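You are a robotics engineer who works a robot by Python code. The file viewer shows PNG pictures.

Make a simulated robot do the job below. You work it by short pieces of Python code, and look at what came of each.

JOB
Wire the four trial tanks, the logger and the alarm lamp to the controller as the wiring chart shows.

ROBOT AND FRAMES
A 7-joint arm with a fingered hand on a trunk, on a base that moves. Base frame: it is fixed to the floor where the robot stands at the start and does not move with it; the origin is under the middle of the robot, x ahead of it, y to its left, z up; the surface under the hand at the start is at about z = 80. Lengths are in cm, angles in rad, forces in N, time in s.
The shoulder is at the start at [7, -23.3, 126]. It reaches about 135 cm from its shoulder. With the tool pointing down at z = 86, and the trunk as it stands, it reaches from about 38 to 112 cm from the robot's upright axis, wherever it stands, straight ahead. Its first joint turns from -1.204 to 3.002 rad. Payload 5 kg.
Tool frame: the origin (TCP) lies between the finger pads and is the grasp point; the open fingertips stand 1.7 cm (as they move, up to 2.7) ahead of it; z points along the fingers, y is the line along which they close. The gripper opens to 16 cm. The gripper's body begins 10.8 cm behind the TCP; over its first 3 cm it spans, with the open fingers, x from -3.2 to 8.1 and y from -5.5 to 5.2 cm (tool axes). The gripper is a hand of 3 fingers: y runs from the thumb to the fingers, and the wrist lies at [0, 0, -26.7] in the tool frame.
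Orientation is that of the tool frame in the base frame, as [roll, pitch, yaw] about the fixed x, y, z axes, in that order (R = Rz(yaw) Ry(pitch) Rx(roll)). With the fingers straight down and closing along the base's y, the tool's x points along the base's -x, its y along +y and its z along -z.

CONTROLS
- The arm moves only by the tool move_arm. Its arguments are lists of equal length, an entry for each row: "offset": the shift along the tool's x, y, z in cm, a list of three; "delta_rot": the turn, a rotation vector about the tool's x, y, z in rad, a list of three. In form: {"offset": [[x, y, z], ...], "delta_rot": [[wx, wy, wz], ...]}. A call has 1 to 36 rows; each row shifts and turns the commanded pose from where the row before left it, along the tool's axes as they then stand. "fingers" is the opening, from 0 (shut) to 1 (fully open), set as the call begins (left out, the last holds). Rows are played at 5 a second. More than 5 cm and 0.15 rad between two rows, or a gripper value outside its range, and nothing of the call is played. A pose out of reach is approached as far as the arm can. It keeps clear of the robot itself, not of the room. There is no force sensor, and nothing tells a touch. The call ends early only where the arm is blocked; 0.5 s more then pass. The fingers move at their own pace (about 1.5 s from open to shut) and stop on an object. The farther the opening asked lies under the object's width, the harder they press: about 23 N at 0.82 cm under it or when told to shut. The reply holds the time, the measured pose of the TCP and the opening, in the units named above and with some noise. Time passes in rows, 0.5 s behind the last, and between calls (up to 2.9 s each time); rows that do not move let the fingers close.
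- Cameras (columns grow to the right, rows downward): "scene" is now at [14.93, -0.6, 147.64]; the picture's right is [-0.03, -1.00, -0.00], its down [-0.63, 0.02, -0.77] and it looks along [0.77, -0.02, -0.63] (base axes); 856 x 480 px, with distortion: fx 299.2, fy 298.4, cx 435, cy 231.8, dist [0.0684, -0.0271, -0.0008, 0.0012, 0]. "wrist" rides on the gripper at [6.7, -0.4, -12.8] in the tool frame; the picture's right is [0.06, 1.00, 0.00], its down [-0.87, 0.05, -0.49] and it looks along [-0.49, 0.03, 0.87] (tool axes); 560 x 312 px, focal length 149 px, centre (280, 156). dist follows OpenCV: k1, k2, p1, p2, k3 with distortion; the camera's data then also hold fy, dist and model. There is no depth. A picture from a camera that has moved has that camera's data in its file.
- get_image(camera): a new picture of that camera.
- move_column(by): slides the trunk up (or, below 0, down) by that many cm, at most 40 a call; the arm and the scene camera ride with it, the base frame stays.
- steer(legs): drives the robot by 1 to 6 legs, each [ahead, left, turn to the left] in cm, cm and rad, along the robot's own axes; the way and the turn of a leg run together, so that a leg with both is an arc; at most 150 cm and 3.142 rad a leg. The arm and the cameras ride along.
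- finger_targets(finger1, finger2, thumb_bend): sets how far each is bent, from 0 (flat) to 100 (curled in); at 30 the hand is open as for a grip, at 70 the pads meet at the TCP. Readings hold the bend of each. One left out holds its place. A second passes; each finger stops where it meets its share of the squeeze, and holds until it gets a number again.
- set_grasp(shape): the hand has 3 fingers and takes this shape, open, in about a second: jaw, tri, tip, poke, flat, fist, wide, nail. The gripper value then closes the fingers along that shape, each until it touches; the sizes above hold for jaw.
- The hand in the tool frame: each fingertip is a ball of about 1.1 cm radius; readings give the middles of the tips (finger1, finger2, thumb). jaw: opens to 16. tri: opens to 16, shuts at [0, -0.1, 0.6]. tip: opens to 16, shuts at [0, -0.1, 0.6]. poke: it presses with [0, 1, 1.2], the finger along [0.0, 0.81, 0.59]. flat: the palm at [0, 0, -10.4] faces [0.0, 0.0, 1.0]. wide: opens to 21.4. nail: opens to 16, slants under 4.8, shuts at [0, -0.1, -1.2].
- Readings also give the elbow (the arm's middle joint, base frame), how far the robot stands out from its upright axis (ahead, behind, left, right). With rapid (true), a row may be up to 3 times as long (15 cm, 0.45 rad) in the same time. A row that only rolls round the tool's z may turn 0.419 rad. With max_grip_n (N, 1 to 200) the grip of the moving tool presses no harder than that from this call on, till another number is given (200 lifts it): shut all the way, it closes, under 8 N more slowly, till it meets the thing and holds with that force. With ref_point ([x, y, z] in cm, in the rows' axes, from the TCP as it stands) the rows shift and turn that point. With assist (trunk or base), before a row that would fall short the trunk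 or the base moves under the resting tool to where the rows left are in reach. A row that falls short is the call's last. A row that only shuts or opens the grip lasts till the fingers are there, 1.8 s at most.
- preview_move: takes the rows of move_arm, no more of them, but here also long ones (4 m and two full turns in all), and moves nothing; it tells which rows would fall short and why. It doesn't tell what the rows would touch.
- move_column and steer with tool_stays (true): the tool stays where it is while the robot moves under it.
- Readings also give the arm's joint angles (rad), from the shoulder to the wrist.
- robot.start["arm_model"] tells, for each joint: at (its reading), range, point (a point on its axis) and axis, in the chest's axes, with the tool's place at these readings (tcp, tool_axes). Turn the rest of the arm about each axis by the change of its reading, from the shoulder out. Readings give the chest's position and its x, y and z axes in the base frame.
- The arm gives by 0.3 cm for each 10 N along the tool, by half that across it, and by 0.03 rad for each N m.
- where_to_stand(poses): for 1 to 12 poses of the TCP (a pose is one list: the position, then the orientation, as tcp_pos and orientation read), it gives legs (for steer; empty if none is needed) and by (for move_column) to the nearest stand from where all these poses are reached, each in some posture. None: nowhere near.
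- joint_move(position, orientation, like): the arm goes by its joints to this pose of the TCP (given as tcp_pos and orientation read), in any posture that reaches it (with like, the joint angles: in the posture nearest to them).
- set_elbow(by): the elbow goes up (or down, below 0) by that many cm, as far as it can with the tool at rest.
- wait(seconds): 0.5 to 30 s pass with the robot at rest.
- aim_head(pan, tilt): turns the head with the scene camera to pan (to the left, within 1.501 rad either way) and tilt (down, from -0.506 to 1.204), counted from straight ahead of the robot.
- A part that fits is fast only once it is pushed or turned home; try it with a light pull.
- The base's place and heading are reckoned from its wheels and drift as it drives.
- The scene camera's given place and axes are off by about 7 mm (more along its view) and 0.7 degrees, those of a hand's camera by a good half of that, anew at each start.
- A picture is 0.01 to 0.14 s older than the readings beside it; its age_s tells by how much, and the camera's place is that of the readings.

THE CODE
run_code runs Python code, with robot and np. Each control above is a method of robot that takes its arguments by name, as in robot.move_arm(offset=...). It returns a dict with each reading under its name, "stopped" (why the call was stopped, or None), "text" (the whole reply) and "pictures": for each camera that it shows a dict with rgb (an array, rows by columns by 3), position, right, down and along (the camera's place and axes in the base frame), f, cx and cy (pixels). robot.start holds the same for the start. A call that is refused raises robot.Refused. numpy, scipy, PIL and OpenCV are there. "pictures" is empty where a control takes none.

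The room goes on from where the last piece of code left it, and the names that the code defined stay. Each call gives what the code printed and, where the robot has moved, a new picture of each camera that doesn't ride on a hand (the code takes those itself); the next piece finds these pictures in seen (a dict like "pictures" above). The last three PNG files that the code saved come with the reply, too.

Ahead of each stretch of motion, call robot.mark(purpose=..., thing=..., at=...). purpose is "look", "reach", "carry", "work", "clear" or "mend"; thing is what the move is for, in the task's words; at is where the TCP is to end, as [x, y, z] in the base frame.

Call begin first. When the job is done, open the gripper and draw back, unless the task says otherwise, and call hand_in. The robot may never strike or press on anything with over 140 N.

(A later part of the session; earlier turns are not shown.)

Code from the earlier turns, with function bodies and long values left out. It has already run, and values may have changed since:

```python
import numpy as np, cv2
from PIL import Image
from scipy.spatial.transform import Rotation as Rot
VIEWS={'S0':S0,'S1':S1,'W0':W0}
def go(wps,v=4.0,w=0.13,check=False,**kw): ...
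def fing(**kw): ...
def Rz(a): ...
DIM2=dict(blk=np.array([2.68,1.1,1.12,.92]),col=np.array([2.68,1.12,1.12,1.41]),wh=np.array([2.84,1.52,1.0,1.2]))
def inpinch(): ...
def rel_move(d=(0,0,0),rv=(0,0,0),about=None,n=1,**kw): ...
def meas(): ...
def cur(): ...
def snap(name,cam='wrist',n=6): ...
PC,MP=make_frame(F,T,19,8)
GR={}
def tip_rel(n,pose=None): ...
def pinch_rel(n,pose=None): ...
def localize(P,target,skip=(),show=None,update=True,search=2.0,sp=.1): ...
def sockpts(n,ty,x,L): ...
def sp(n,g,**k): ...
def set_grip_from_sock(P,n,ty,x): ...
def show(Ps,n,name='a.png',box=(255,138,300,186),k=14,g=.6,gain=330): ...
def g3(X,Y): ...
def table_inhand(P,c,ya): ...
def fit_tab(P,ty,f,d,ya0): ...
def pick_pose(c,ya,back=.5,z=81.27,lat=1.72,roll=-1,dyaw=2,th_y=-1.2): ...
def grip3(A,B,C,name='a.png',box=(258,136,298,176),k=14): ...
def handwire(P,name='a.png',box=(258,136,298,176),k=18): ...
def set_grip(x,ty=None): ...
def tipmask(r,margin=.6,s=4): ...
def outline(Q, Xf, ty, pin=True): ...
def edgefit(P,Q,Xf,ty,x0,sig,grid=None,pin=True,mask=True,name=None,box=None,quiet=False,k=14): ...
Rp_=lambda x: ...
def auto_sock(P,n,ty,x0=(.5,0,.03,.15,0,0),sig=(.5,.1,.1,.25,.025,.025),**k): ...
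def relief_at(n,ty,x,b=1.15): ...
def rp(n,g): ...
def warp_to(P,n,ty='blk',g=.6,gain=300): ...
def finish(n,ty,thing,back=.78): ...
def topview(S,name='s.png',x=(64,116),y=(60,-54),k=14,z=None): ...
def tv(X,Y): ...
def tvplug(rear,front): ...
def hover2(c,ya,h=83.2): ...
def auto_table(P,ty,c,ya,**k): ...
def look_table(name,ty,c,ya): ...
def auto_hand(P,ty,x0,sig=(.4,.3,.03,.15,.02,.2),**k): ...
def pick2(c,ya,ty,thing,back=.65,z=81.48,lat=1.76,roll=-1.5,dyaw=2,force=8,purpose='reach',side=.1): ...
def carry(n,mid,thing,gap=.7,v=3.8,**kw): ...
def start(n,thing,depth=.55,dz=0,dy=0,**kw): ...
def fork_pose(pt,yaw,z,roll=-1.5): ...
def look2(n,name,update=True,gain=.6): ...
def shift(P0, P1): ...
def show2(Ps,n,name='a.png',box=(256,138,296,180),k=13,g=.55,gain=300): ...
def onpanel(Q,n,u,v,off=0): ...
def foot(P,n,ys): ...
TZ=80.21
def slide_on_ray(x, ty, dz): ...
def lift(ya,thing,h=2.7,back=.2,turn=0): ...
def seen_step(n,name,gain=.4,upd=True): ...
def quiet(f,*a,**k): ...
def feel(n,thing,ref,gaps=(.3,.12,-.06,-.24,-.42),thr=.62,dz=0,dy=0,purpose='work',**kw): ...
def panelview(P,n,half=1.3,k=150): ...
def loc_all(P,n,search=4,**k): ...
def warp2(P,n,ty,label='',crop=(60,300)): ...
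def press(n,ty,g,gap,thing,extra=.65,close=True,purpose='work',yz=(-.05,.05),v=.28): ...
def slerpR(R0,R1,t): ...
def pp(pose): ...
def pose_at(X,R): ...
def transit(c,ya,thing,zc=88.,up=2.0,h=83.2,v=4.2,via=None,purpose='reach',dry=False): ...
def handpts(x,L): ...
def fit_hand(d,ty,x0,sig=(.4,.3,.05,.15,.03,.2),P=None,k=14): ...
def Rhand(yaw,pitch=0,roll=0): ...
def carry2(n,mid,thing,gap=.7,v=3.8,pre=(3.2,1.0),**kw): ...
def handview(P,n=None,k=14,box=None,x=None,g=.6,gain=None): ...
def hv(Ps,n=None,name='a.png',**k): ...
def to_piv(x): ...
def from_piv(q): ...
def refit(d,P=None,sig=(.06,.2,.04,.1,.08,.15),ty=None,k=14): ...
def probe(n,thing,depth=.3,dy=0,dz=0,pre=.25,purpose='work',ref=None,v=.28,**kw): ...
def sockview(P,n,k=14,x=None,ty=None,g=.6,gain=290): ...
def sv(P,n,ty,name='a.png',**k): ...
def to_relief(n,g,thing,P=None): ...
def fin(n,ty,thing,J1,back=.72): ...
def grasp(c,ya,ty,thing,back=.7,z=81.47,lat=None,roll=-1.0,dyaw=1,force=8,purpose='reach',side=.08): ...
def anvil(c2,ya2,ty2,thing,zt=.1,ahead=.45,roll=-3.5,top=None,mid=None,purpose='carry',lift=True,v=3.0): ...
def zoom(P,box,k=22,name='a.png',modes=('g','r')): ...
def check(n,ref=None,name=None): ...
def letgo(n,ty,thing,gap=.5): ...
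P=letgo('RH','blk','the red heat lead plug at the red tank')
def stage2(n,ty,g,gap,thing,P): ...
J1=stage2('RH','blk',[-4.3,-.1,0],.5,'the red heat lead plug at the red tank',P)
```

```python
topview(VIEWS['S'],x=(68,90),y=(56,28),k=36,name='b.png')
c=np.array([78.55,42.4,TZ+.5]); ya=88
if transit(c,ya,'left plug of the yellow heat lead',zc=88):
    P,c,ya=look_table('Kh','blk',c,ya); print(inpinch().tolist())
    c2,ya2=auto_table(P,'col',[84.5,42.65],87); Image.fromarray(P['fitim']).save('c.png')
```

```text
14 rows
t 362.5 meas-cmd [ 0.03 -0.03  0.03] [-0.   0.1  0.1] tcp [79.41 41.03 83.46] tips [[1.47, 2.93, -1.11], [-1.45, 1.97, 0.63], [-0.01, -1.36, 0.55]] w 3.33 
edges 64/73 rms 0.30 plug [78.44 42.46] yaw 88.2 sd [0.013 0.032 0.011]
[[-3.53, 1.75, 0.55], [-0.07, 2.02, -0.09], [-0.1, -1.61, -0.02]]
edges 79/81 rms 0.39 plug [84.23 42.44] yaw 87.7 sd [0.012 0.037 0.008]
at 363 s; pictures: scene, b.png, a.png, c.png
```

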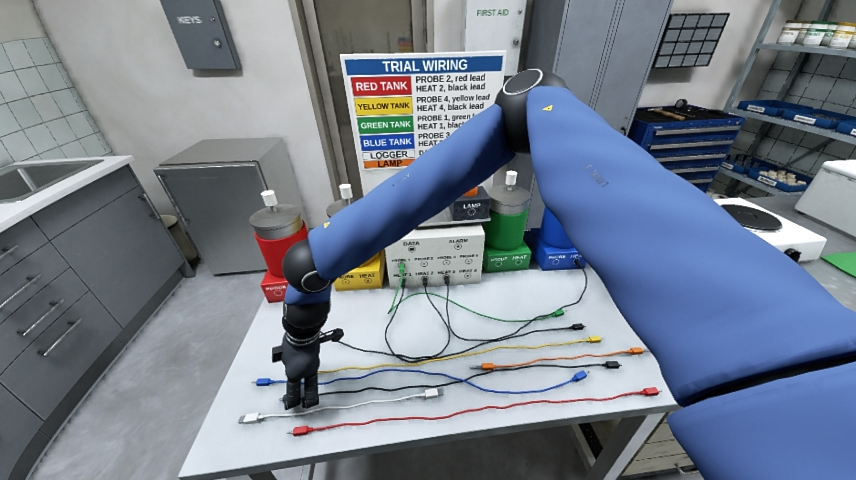

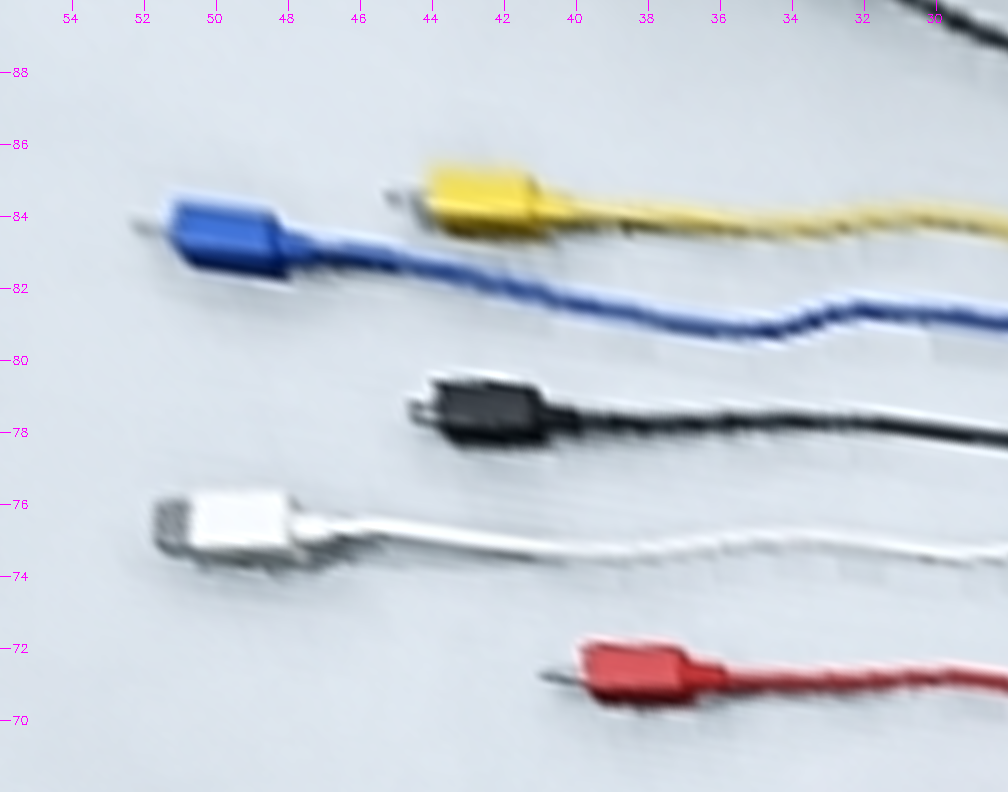

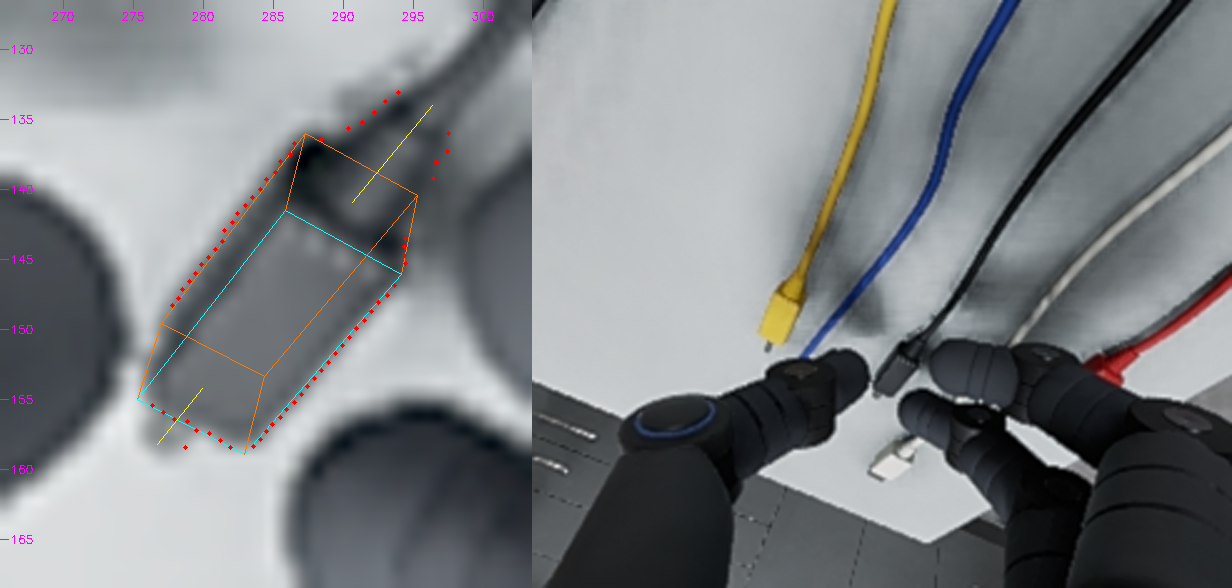

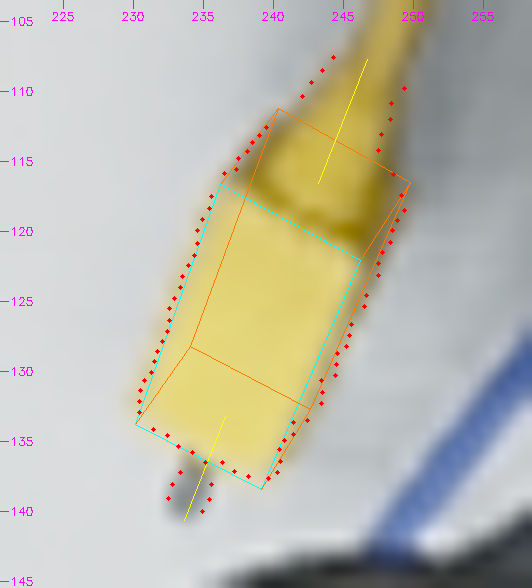

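```python
A,B,x=grasp(c,ya,'blk','left plug of the yellow heat lead',back=.7)
```

```text
t 363.8 meas-cmd [0.09 0.01 0.  ] [-0.1 -0.1  0. ] tcp [78.87 41.06 81.75] tips [[1.47, 2.93, -1.11], [-1.45, 1.97, 0.63], [-0.01, -1.36, 0.55]] w 3.3 
tips z [81.941 81.293 81.431]
t 365.1 bend [65.0, 70.0, 68.0] tips [[1.47, 2.93, -1.11], [-1.48, 1.31, 0.36], [-0.04, -1.56, 0.39]] d 3.21 
hand z [81.75 81.64 81.64] plug z in pinch -0.63 [[-3.53, 1.75, 0.55], [0.11, 1.43, 0.26], [-0.06, -1.78, 0.17]]
edges 36/73 rms 0.22 in hand [ 0.76 -0.06 -0.62] [-4.8  1.2  4. ] sd [0.05 0.02 0.03] [0.9 1.5 3.1]
tip in pinch [ 3.   -0.25 -0.58]
at 365 s; pictures: scene, a.png
```

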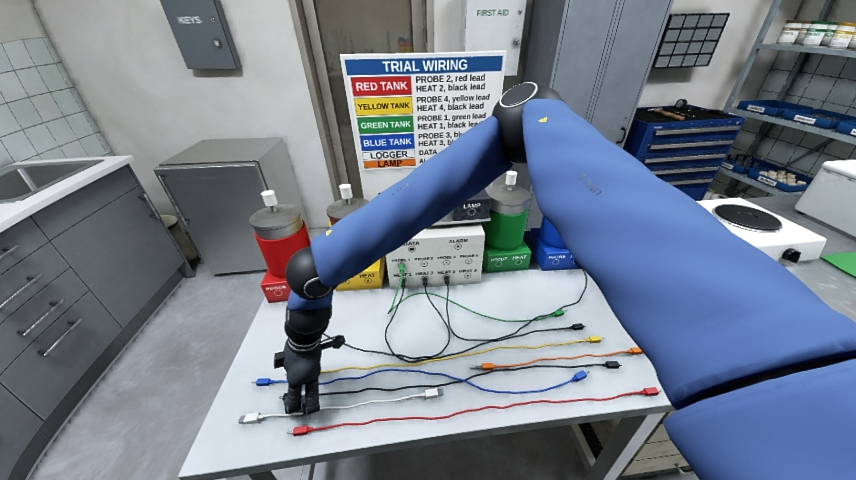

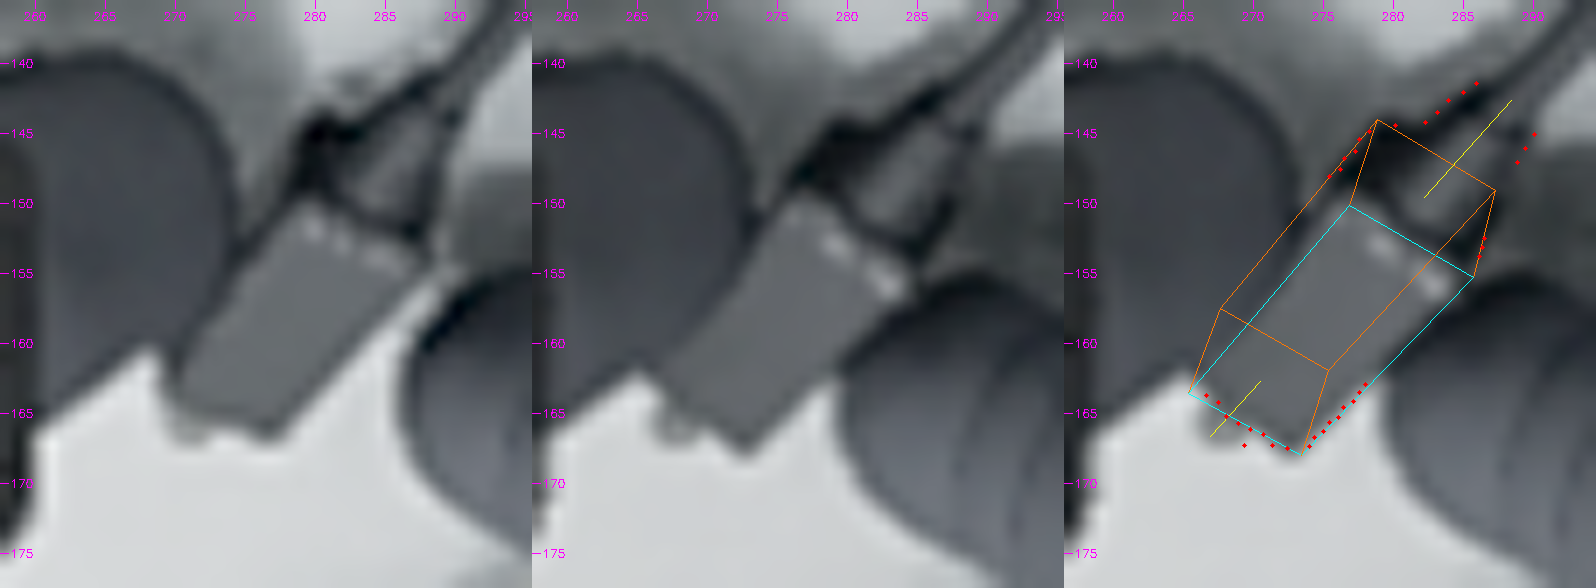

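```python
An=anvil([84.28,42.48],87.7,'col','left plug of the yellow heat lead',zt=.08); hv([An],box=(254,138,300,184),gain=300)
```

```text
t 367.1 meas-cmd [-0.05  0.1   0.11] [0.2 0.1 0.2] tcp [84.61 41.38 82.05] tips [[1.47, 2.93, -1.11], [-1.48, 0.69, 0.0], [0.09, -1.37, 0.44]] w 3.26 
plug z in pinch 0.06 [[-3.53, 1.75, 0.55], [0.23, 0.86, 0.68], [-0.22, -1.66, 0.06]] lag 0.07
tip in pinch [ 3.   -0.25  0.06]
at 367 s; pictures: scene, a.png
```

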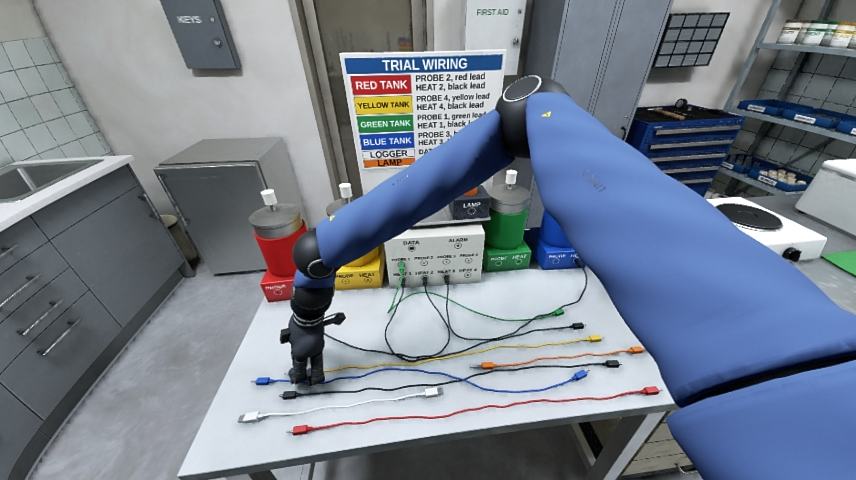

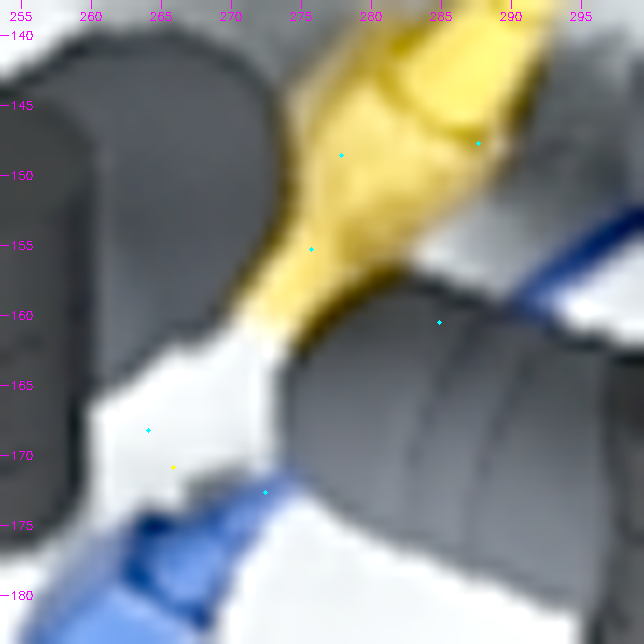

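```python
S=snap('S',cam='scene',n=8); topview(S,x=(68,90),y=(56,28),k=36,name='b.png')
Image.fromarray(cv2.resize(An['rgb'],None,fx=2,fy=2,interpolation=cv2.INTER_CUBIC)).save('a.png')
```

```text
at 367 s; pictures: b.png, a.png
```

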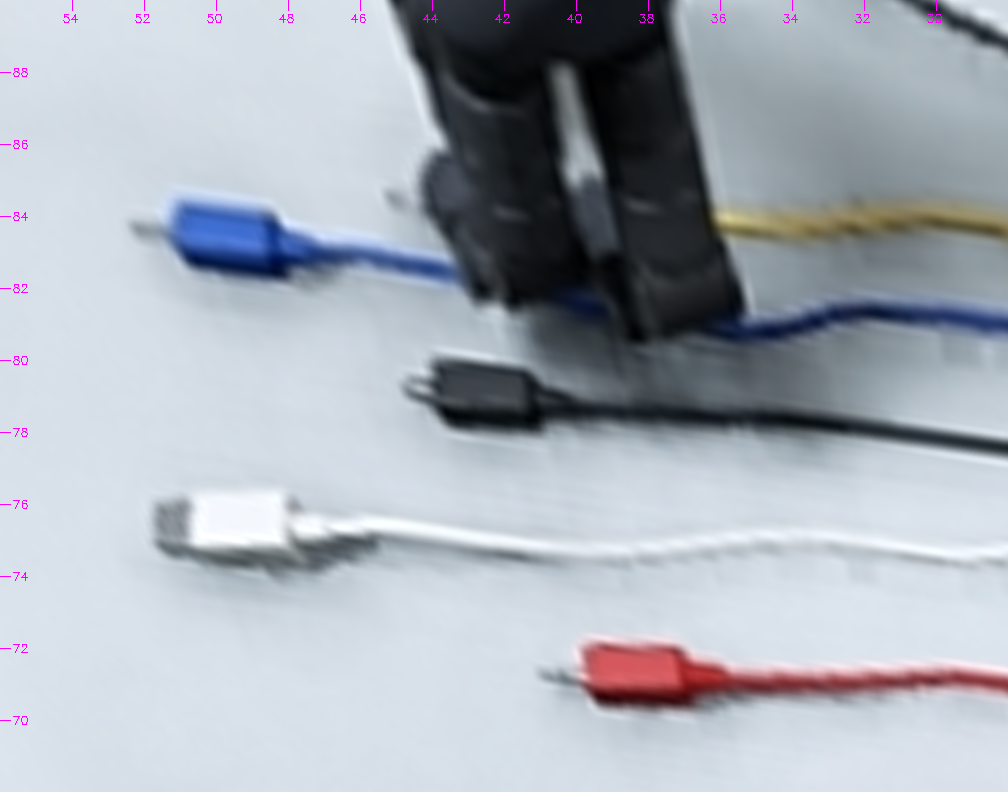

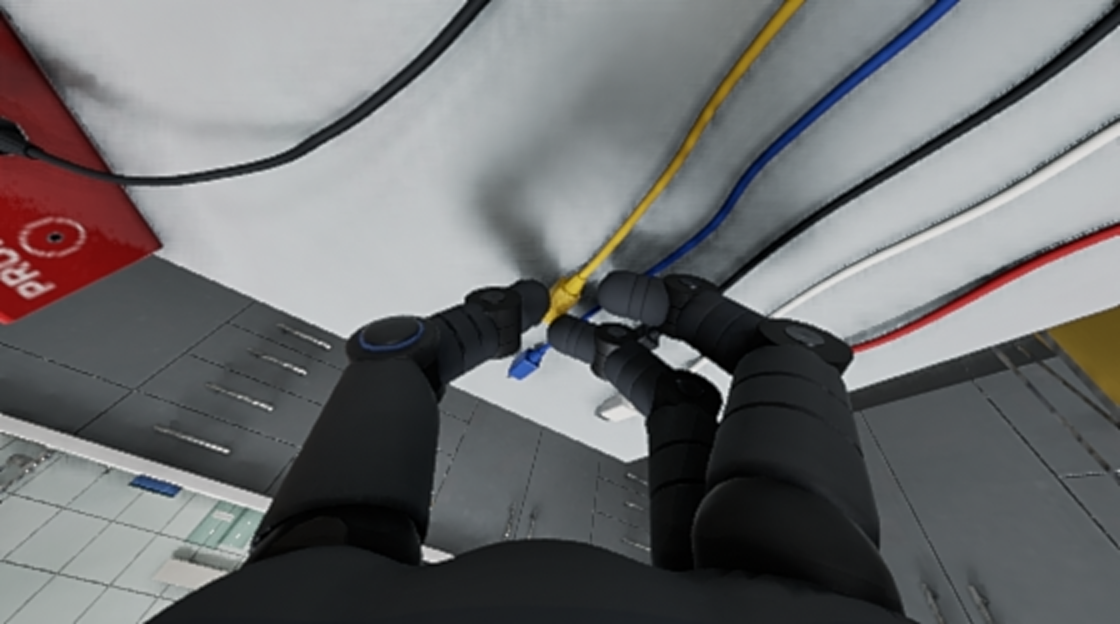

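```python
c=np.array([78.95,42.55,TZ+.5]); ya=84.5; tg=hover2(c,ya); p,R=cur()
robot.mark(purpose='mend',thing='left plug of the yellow heat lead',at=tg[0].round(1).tolist())
go([(p+[-.4,0,1.4],R)+(1.2,),tg],v=2.6,max_grip_n=8); fing(finger2=65.5,thumb_bend=69.5)
P,c,ya=look_table('Kh','blk',c,ya); print(inpinch().tolist())
```

```text
t 368.3 meas-cmd [-0.06 -0.06 -0.22] [ 0.1 -0.3  0.5] tcp [79.67 41.13 83.3 ] tips [[1.47, 2.93, -1.11], [-1.42, 0.87, 0.07], [0.09, -1.37, 0.44]] w 3.26 
t 369.2 bend [65.0, 66.0, 69.0] tips [[1.47, 2.93, -1.11], [-1.44, 2.01, 0.59], [0.09, -1.37, 0.44]] d 3.71 
edges 63/73 rms 0.35 plug [78.82 42.71] yaw 85.3 sd [0.014 0.036 0.011]
[[-3.53, 1.75, 0.55], [-0.11, 2.05, -0.06], [-0.22, -1.66, 0.06]]
at 369 s; pictures: scene, a.png
```

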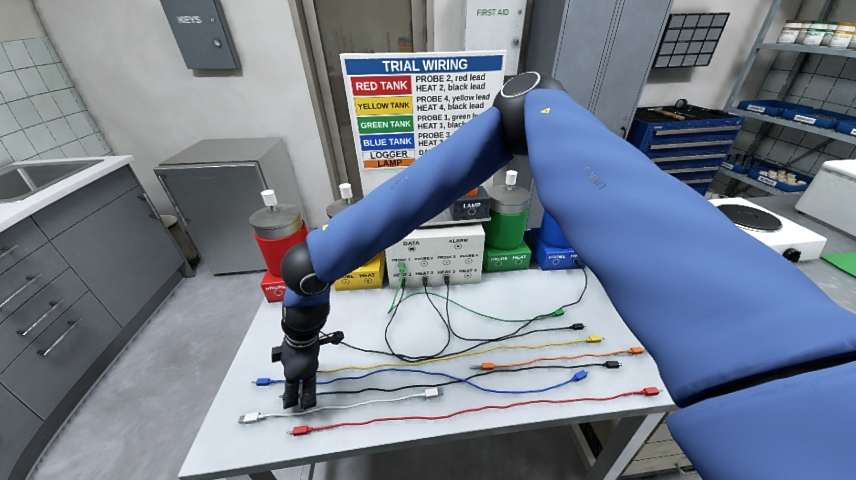

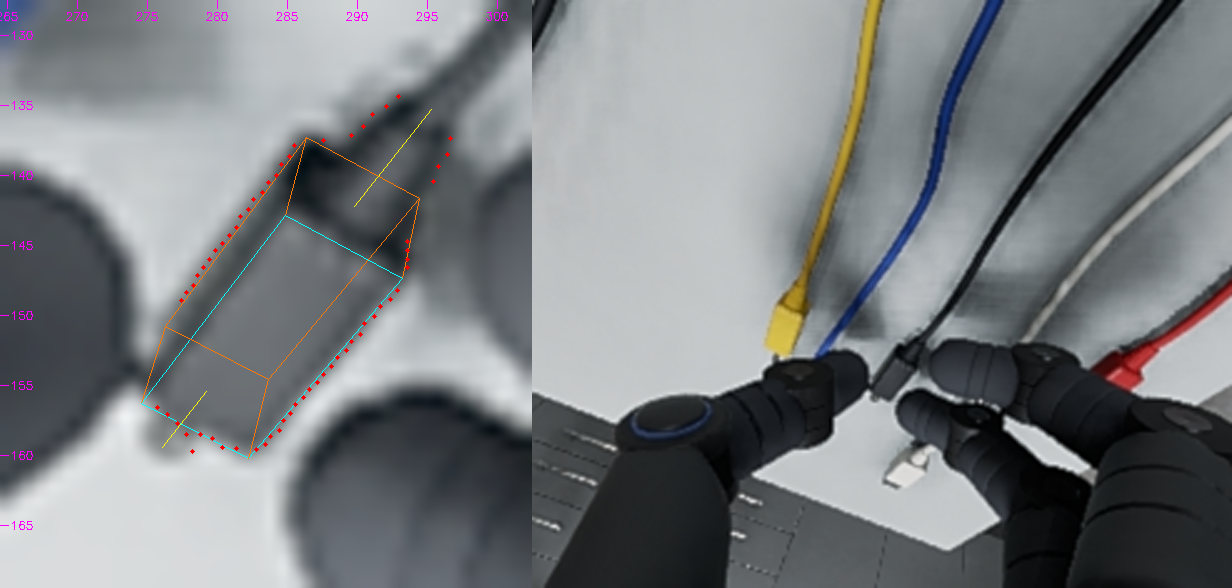

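```python
c2,ya2=auto_table(P,'col',[84.28,42.48],87.7)
A,B,x=grasp(c,ya,'blk','left plug of the yellow heat lead',back=.66,z=81.5,roll=-1,purpose='mend')
```

```text
edges 67/80 rms 0.26 plug [84.3  42.68] yaw 87.0 sd [0.011 0.041 0.009]
t 370.2 meas-cmd [0.04 0.09 0.01] [-0.   0.2  0.2] tcp [79.18 41.33 81.78] tips [[1.47, 2.93, -1.11], [-1.44, 2.01, 0.59], [-0.05, -1.41, 0.57]] w 3.28 
tips z [81.986 81.373 81.461]
t 371.5 bend [65.0, 70.0, 69.0] tips [[1.47, 2.93, -1.11], [-1.51, 1.27, 0.33], [-0.05, -1.41, 0.57]] d 3.06 
hand z [81.78 81.7  81.7 ] plug z in pinch -0.69 [[-3.53, 1.75, 0.55], [0.14, 1.4, 0.31], [-0.04, -1.64, -0.02]]
edges 37/73 rms 0.26 in hand [ 0.49 -0.06 -0.68] [-4.2  1.   5.8] sd [0.05 0.02 0.03] [0.9 1.4 2.8]
tip in pinch [ 2.73 -0.22 -0.64]
at 371 s; pictures: scene, a.png
```

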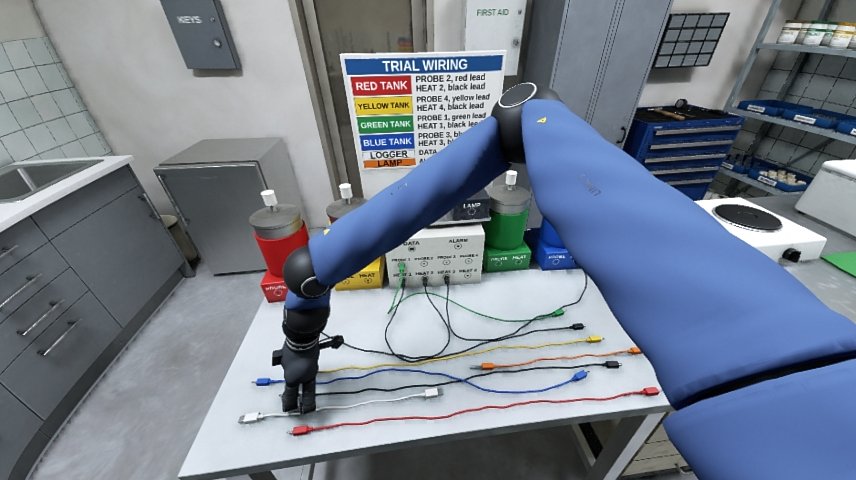

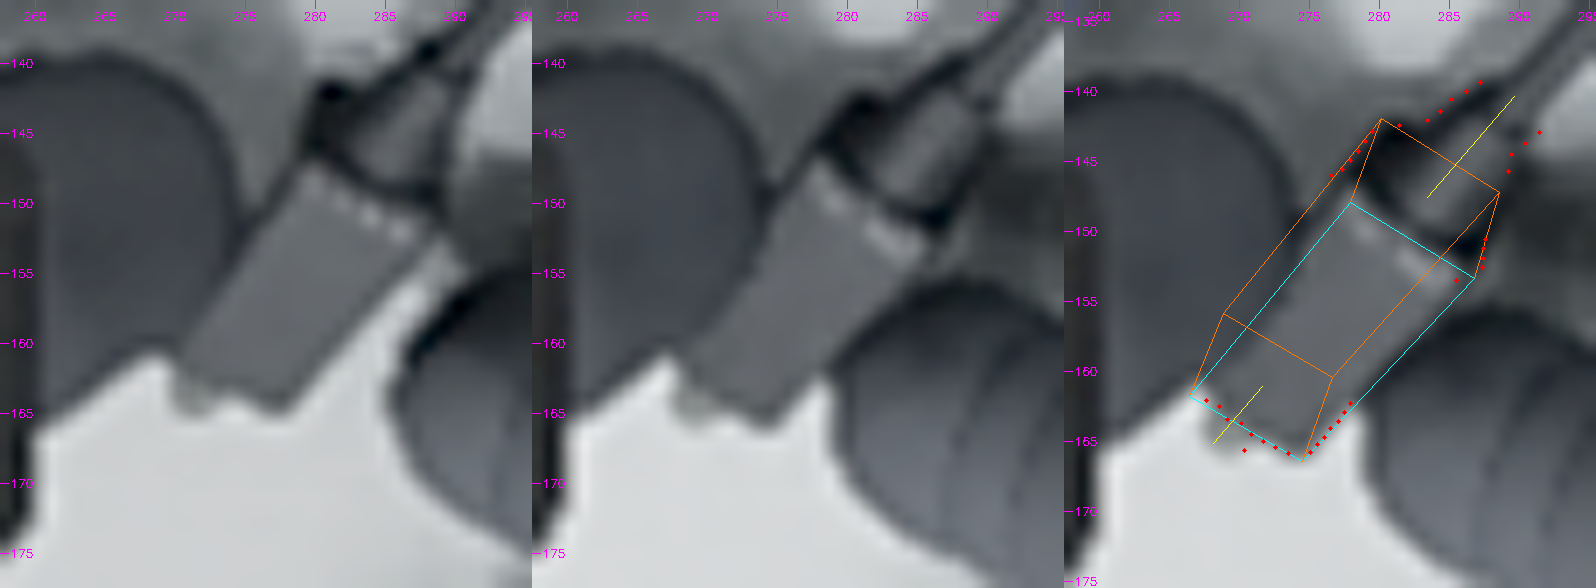

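```python
def anvil(c2,ya2,ty2,thing,zt=.1,ahead=.45,roll=-3.5,top=None,mid=None,purpose='carry',lift=True,v=2.6):
    x=GR['x']; H=DIM2[GR['ty']][2]; a=Rz(ya2)[:,0]; Rp=Rz(ya2-np.degrees(x[3]))@Rot.from_euler('x',roll,degrees=True).as_matrix(); R=Rp@MP.T
    sink=zt-x[2]+.04
    ctr=np.array([c2[0],c2[1],(top or TZ+DIM2[ty2][2])+H/2])+ahead*a; X=ctr-Rp@x[:3]; tg=pose_at(X-[0,0,sink],R)
    robot.mark(purpose=purpose,thing=thing+', firming the grip on the way',at=tg[0].round(1).tolist())
    p0,R0=cur(); X0=pp((p0,R0)); w=[]; b=-(R0@MP)[:,0]*[1,1,0]
    if lift: w=[pose_at(X0+[0,0,.45]+.09*b,R0)+(.4,),pose_at(X0+.38*b+[0,0,1.9],R0)+(.8,)]
    go(w+(mid or [])+[pose_at(X+[0,0,1.1],R),pose_at(X+[0,0,.2],R)+(.9,),tg+(.42,)],v=v,w=.12,contact=True)
    P=snap('An',n=8); pz=np.mean([pp(meas())[2]-.05 for _ in range(4)]); zp=ctr[2]-pz; print('plug z in pinch %.2f'%zp,inpinch().tolist(),'lag %.2f'%(pz-X[2]+sink))
    x1=x.copy(); x1[2]=zp; x1[4]=0; x1[5]=np.radians(-roll); set_grip(x1); return P
An=anvil([84.3,42.6],87.3,'col','left plug of the yellow heat lead',zt=.08); hv([An],box=(254,138,300,184),gain=300)
```

```text
t 373.8 meas-cmd [0.   0.05 0.1 ] [-0.2  0.2 -0.3] tcp [84.6  41.77 82.05] tips [[1.47, 2.93, -1.11], [-1.48, 1.16, 0.29], [-0.02, -1.52, 0.66]] w 3.4 
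plug z in pinch 0.08 [[-3.53, 1.75, 0.55], [0.15, 1.29, 0.35], [-0.0, -1.75, -0.1]] lag 0.05
tip in pinch [ 2.73 -0.22  0.08]
at 374 s; pictures: scene, a.png
```

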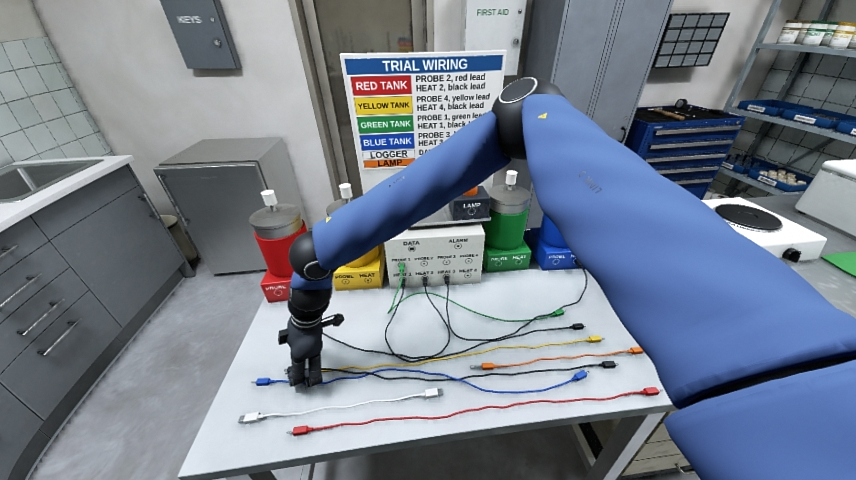

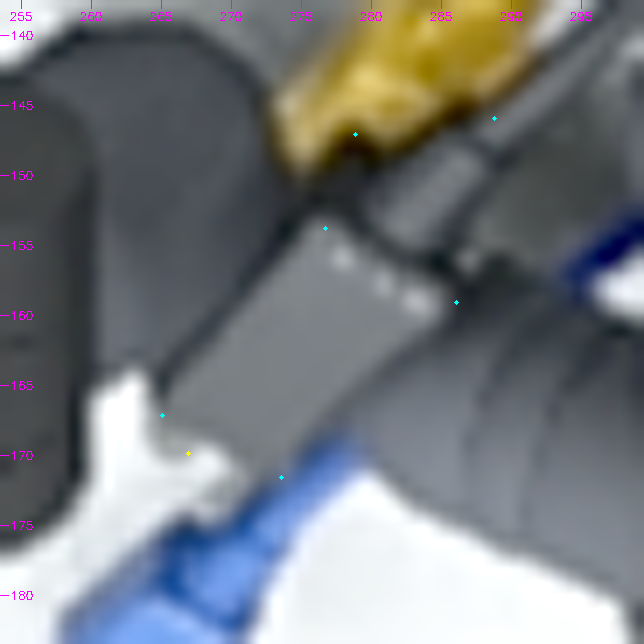

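```python
def firm(thing):
    robot.mark(purpose='carry',thing=thing+', firming the grip',at=cur()[0].round(1).tolist())
    rel_move([0,0,.03],contact=True,max_grip_n=200,quiet=True); fing(finger2=73,thumb_bend=70)
    P=snap('An2',n=12); print(inpinch().tolist()); return P
An2=firm('left plug of the yellow heat lead'); hv([An,An2],box=(256,142,298,182),gain=300,k=16)
S=snap('S',cam='scene',n=6); topview(S)
```

```text
t 375.5 bend [66.0, 70.0, 70.0] tips [[1.47, 2.93, -1.11], [-1.49, 0.98, 0.5], [0.01, -1.39, 0.6]] d 2.81 
[[-3.53, 1.75, 0.55], [0.29, 1.13, 0.18], [-0.09, -1.64, -0.07]]
at 376 s; pictures: scene, a.png, s.png
```

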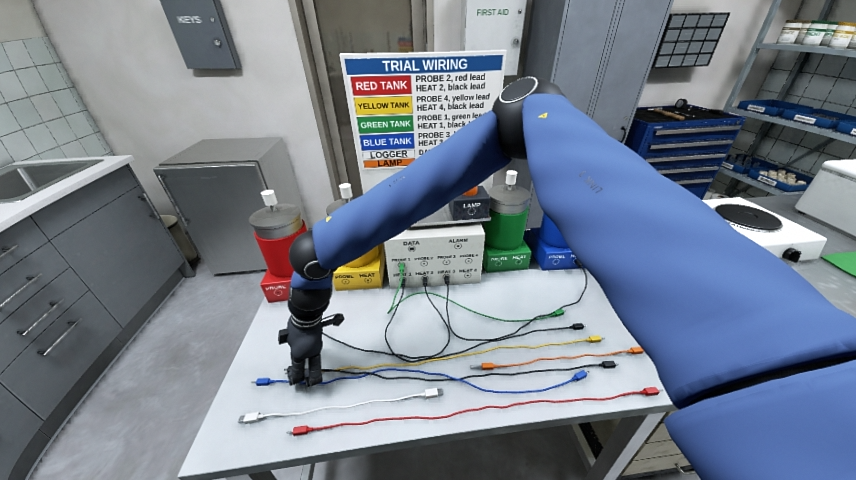

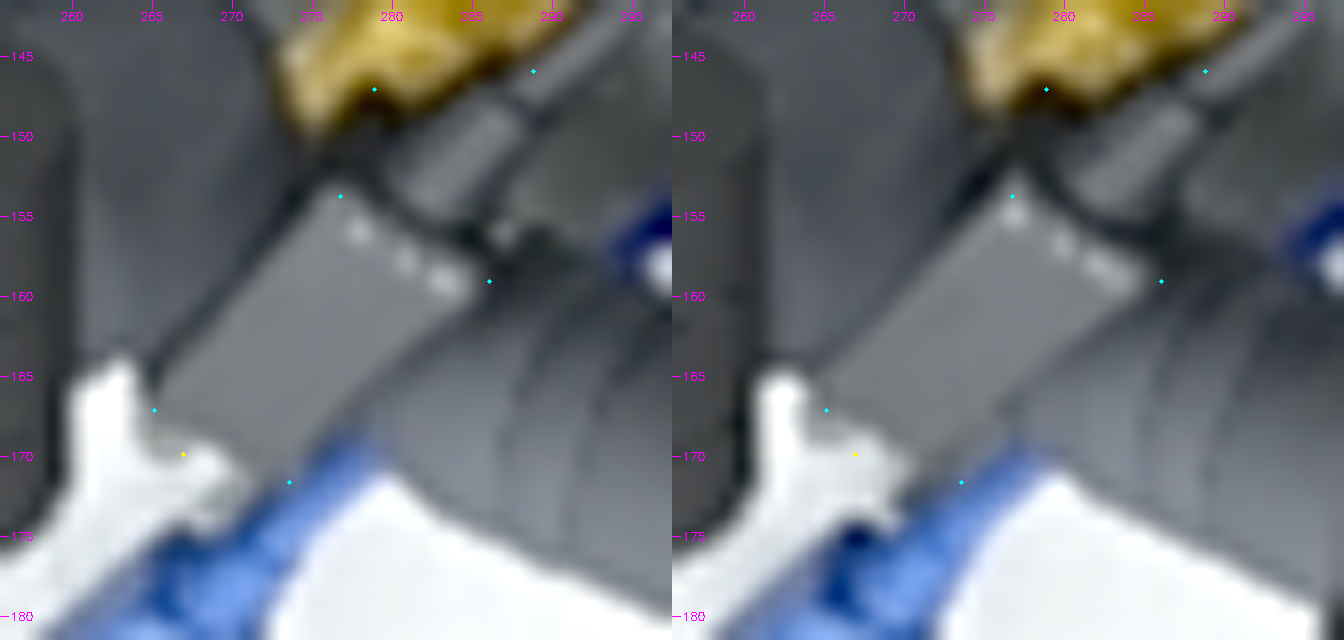

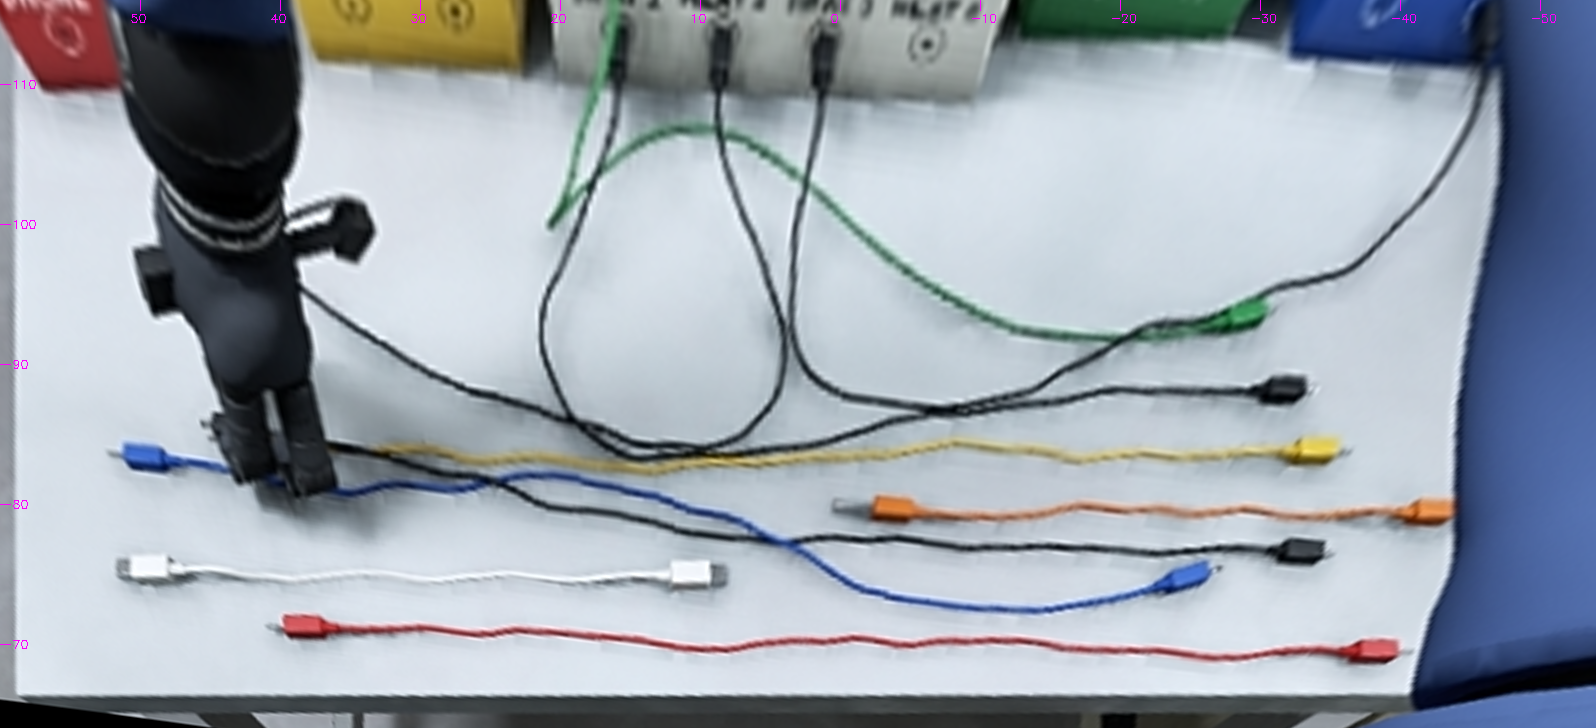

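```python
x=fit_hand({(-1,-1,1):(276.5,152.6),(-1,1,1):(285.3,158.8),(1,-1,1):(264.3,166),(1,1,1):(271.5,171.3),'r':(289.5,146.8)},'blk',[.5,-.3,.05,-.1,0,.1],sig=(.3,.3,.04,.2,.015,.2),P=An2); set_grip(x)
p,R=cur(); X=pp((p,R))
mid=[pose_at(X+[0,-.3,1.9],R)+(1.4,),pose_at([88,37,86.2],Rhand(70)),pose_at([97,29.5,86.2],Rhand(30))]
P=carry2('YH',mid,'yellow heat lead plug to the yellow tank HEAT',pre=(3.0,.7)); P=snap('YHb',n=16); localize(P,'YH',update=False); hv([An2,P],'YH',box=(254,143,296,179),gain=330,k=20); print(inpinch().tolist())
```

```text
in hand [ 0.51 -0.11  0.05] [-7.2  0.1 11.1] sd [0.05 0.03 0.04] [0.8 0.7 2.9] res [ 0.1  0.2 -0.   0.5 -0.4 -0.3  0.3  0.1 -0.1 -0.5]
tip in pinch [ 2.75 -0.39  0.05]
16 rows
t 379.2 meas-cmd [0.1  0.13 0.04] [-0.1  0.1 -0.1] tcp [107.29  26.75  84.37] tips [[1.47, 2.93, -1.11], [-1.47, 1.14, 0.54], [-0.01, -1.33, 0.58]] w 3.26 
rings YH 0.39(0.0,0.0) | seen-cmd [0.02 0.03 0.03] [ 0. -0.  0.]
tip [-0.6   0.15  0.07] [-0.1 -0.  -0.1]
rings YH 0.39(0.0,0.0) | seen-cmd [-0.  0.  0.] [ 0. -0.  0.]
[[-3.53, 1.75, 0.55], [0.23, 1.27, 0.11], [-0.11, -1.58, -0.05]]
at 379 s; pictures: scene, a.png
```

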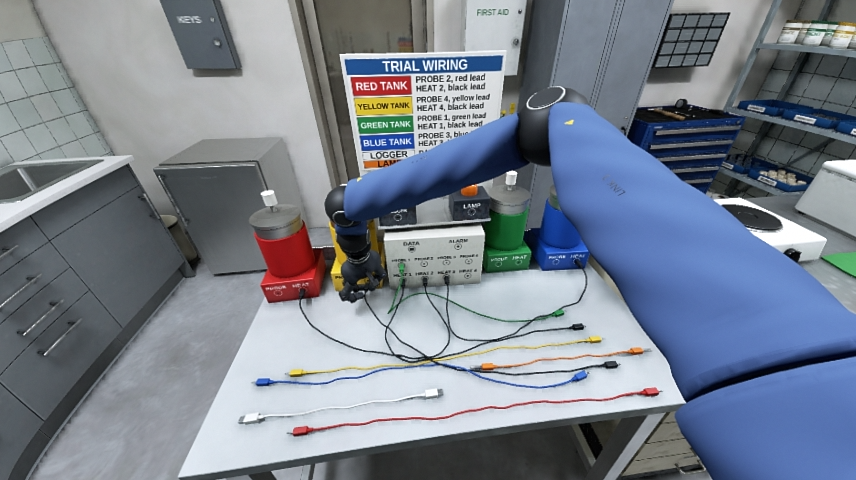

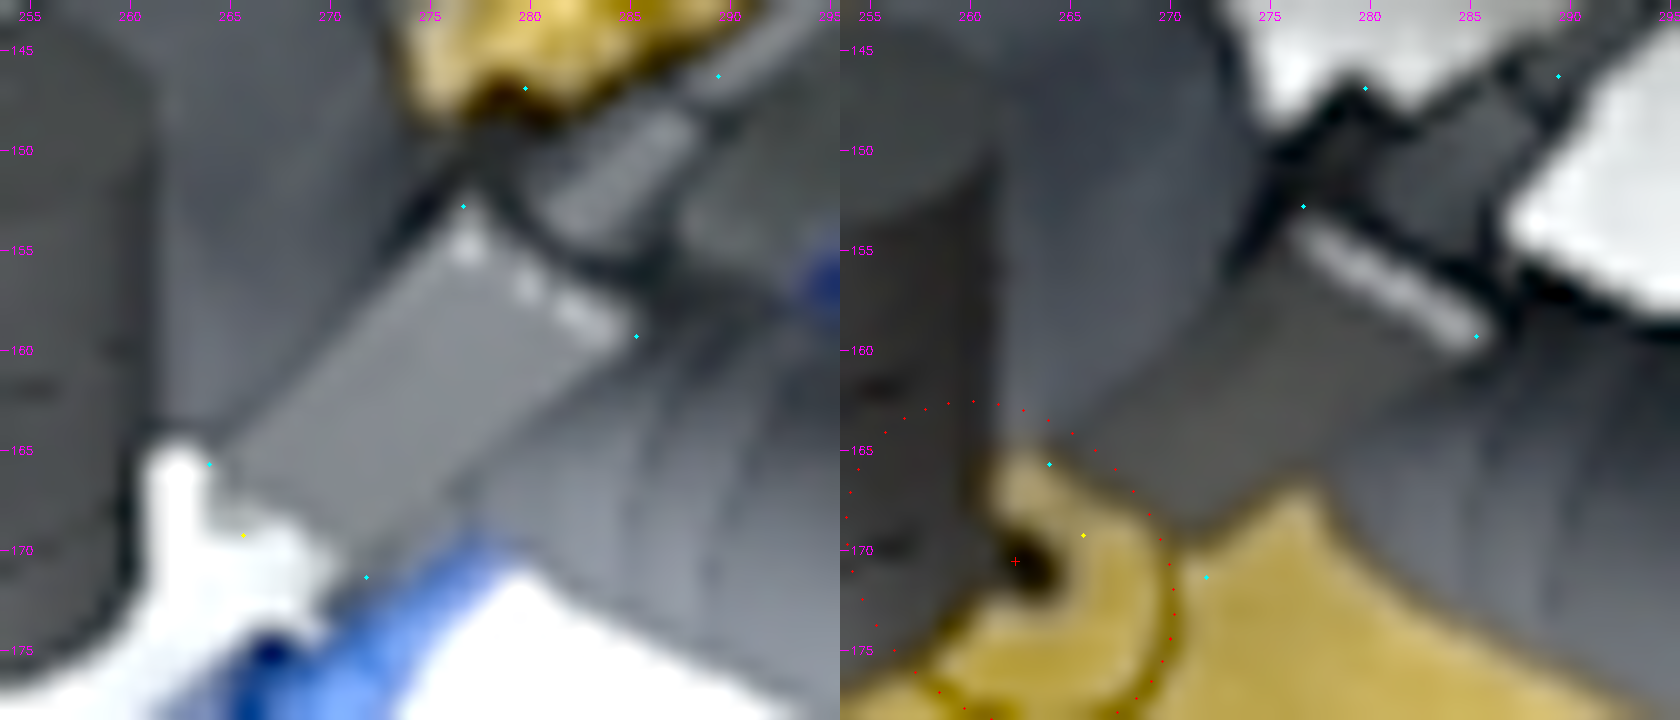

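```python
x=refit({(-1,-1,1):(276.6,153.2),(-1,1,1):(285.7,159.3),(1,1,1):(271.5,170.5),(1,-1,1):(264,164.9),(-1,-1,-1):(279,146.3),'r':(289.3,145.8)},P,sig=(.08,.25,.04,.1,.08,.15)); Image.fromarray(P['fitim']).save('b.png'); set_grip(x); print(tip_rel('YH'))
Pref=P; P=probe('YH','yellow heat lead plug into the yellow tank HEAT',depth=.3,pre=.25,ref=Pref); hv([Pref,P],'YH',box=(254,143,294,183),gain=330,k=16)
```

```text
in hand [ 0.46 -0.17  0.02] [-8.  -1.4  6.1] piv change [-0.05 -0.07 -0.01] sd [0.04 0.03 0.03] [0.8 1.  2.2] res [ 0.  -0.2 -0.3 -0.3  0.3 -0.1 -0.3  0.3  0.2  0.1  0.   0.4]
tip in pinch [ 2.69 -0.49 -0.03]
(array([-0.65,  0.05, -0.02]), array([-0.9, -1.5, -0.1]))
t 380.2 meas-cmd [ 0.01  0.02 -0.09] [-0.2 -0.  -0.2] tcp [108.24  26.62  84.33] tips [[1.47, 2.93, -1.11], [-1.47, 1.14, 0.54], [-0.01, -1.33, 0.58]] w 3.24 
rings YH 0.31(0.0,-0.0) | seen-cmd [-0.03  0.02 -0.04] [0. 0. 0.]
tip cmd [0.3 0.  0. ] seen [ 0.26  0.02 -0.04] [ 0. -0. -0.] meas [ 0.31  0.01 -0.09] [[-3.53, 1.75, 0.55], [0.23, 1.27, 0.11], [-0.11, -1.58, -0.05]]
plug shift px [0.375 0.   ] match 0.97
at 380 s; pictures: scene, b.png, a.png
```

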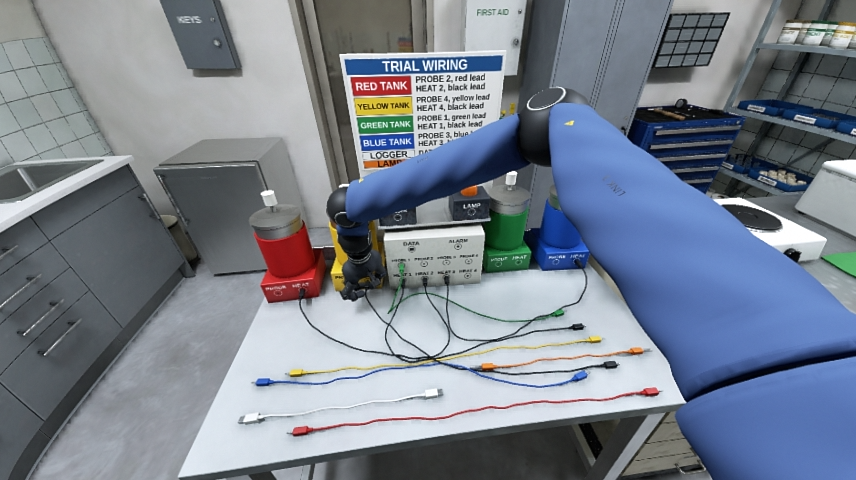

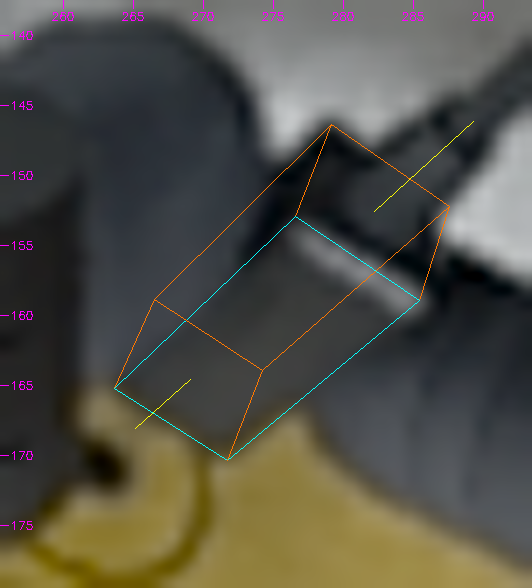

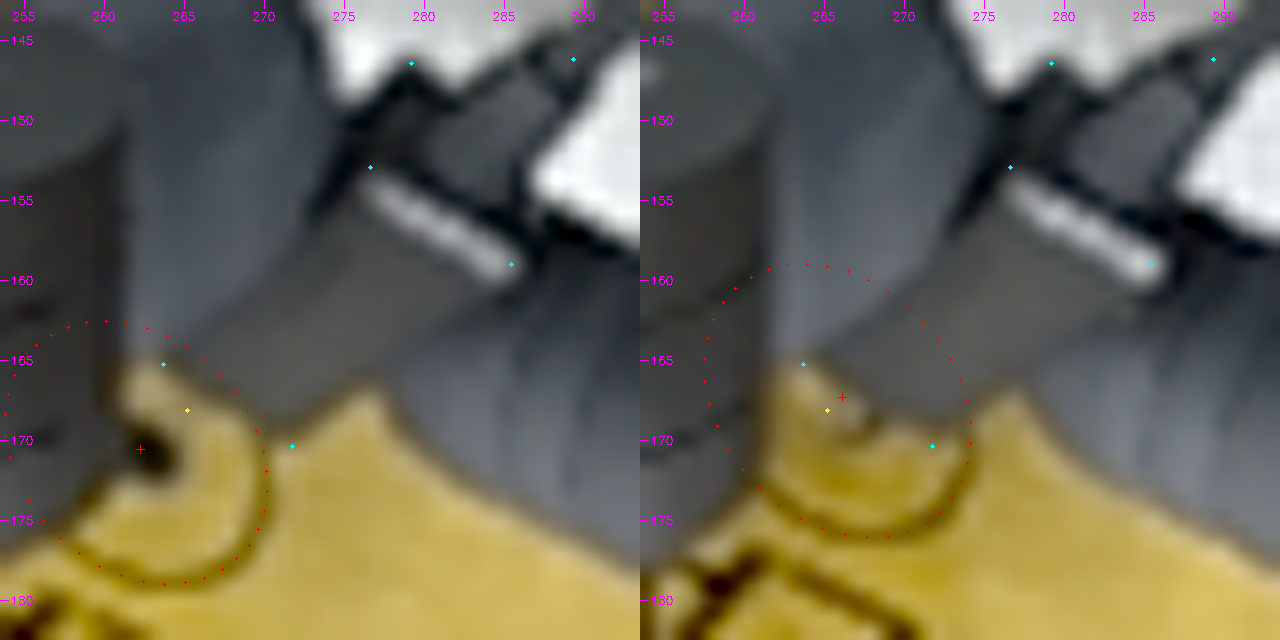

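```python
Pe=P; P=probe('YH','yellow heat lead plug into the yellow tank HEAT',depth=.66,pre=None,dy=.03,dz=.02,ref=Pref); hv([Pe,P],'YH',box=(254,143,294,183),gain=330,k=16,name='b.png')
seen_=tip_rel('YH',P['true'])[0]
if seen_[0]>.42: P=letgo('YH','blk','the yellow heat lead plug at the yellow tank')
```

```text
t 380.9 meas-cmd [-0.12 -0.1  -0.01] [-0.1 -0.1  0.1] tcp [108.6   26.63  84.35] tips [[1.47, 2.93, -1.11], [-1.51, 1.2, 0.5], [-0.01, -1.33, 0.58]] w 3.2 
rings YH 0.30(0.0,-0.0) | seen-cmd [-0.08  0.04 -0.09] [0. 0. 0.]
tip cmd [0.66 0.03 0.02] seen [ 0.57  0.07 -0.07] [ 0. -0. -0.] meas [ 0.54 -0.07  0.02] [[-3.53, 1.75, 0.55], [0.23, 1.34, 0.15], [-0.11, -1.58, -0.05]]
plug shift px [0.625 0.125] match 0.91
t 381.8 bend [66.0, 65.0, 68.0] tips [[1.47, 2.93, -1.11], [-1.54, 2.08, 0.57], [0.01, -1.53, 0.48]] d 3.93 
rings YH 0.38(-0.0,-0.0) | seen-cmd [ 0.01 -0.09 -0.02] [-0.  0. -0.]
[-2.07  0.13 -0.01] [-2.05  0.05 -0.04] [[-3.53, 1.75, 0.55], [-0.05, 2.16, -0.02], [-0.08, -1.77, 0.06]]
at 382 s; pictures: scene, b.png, a.png
```

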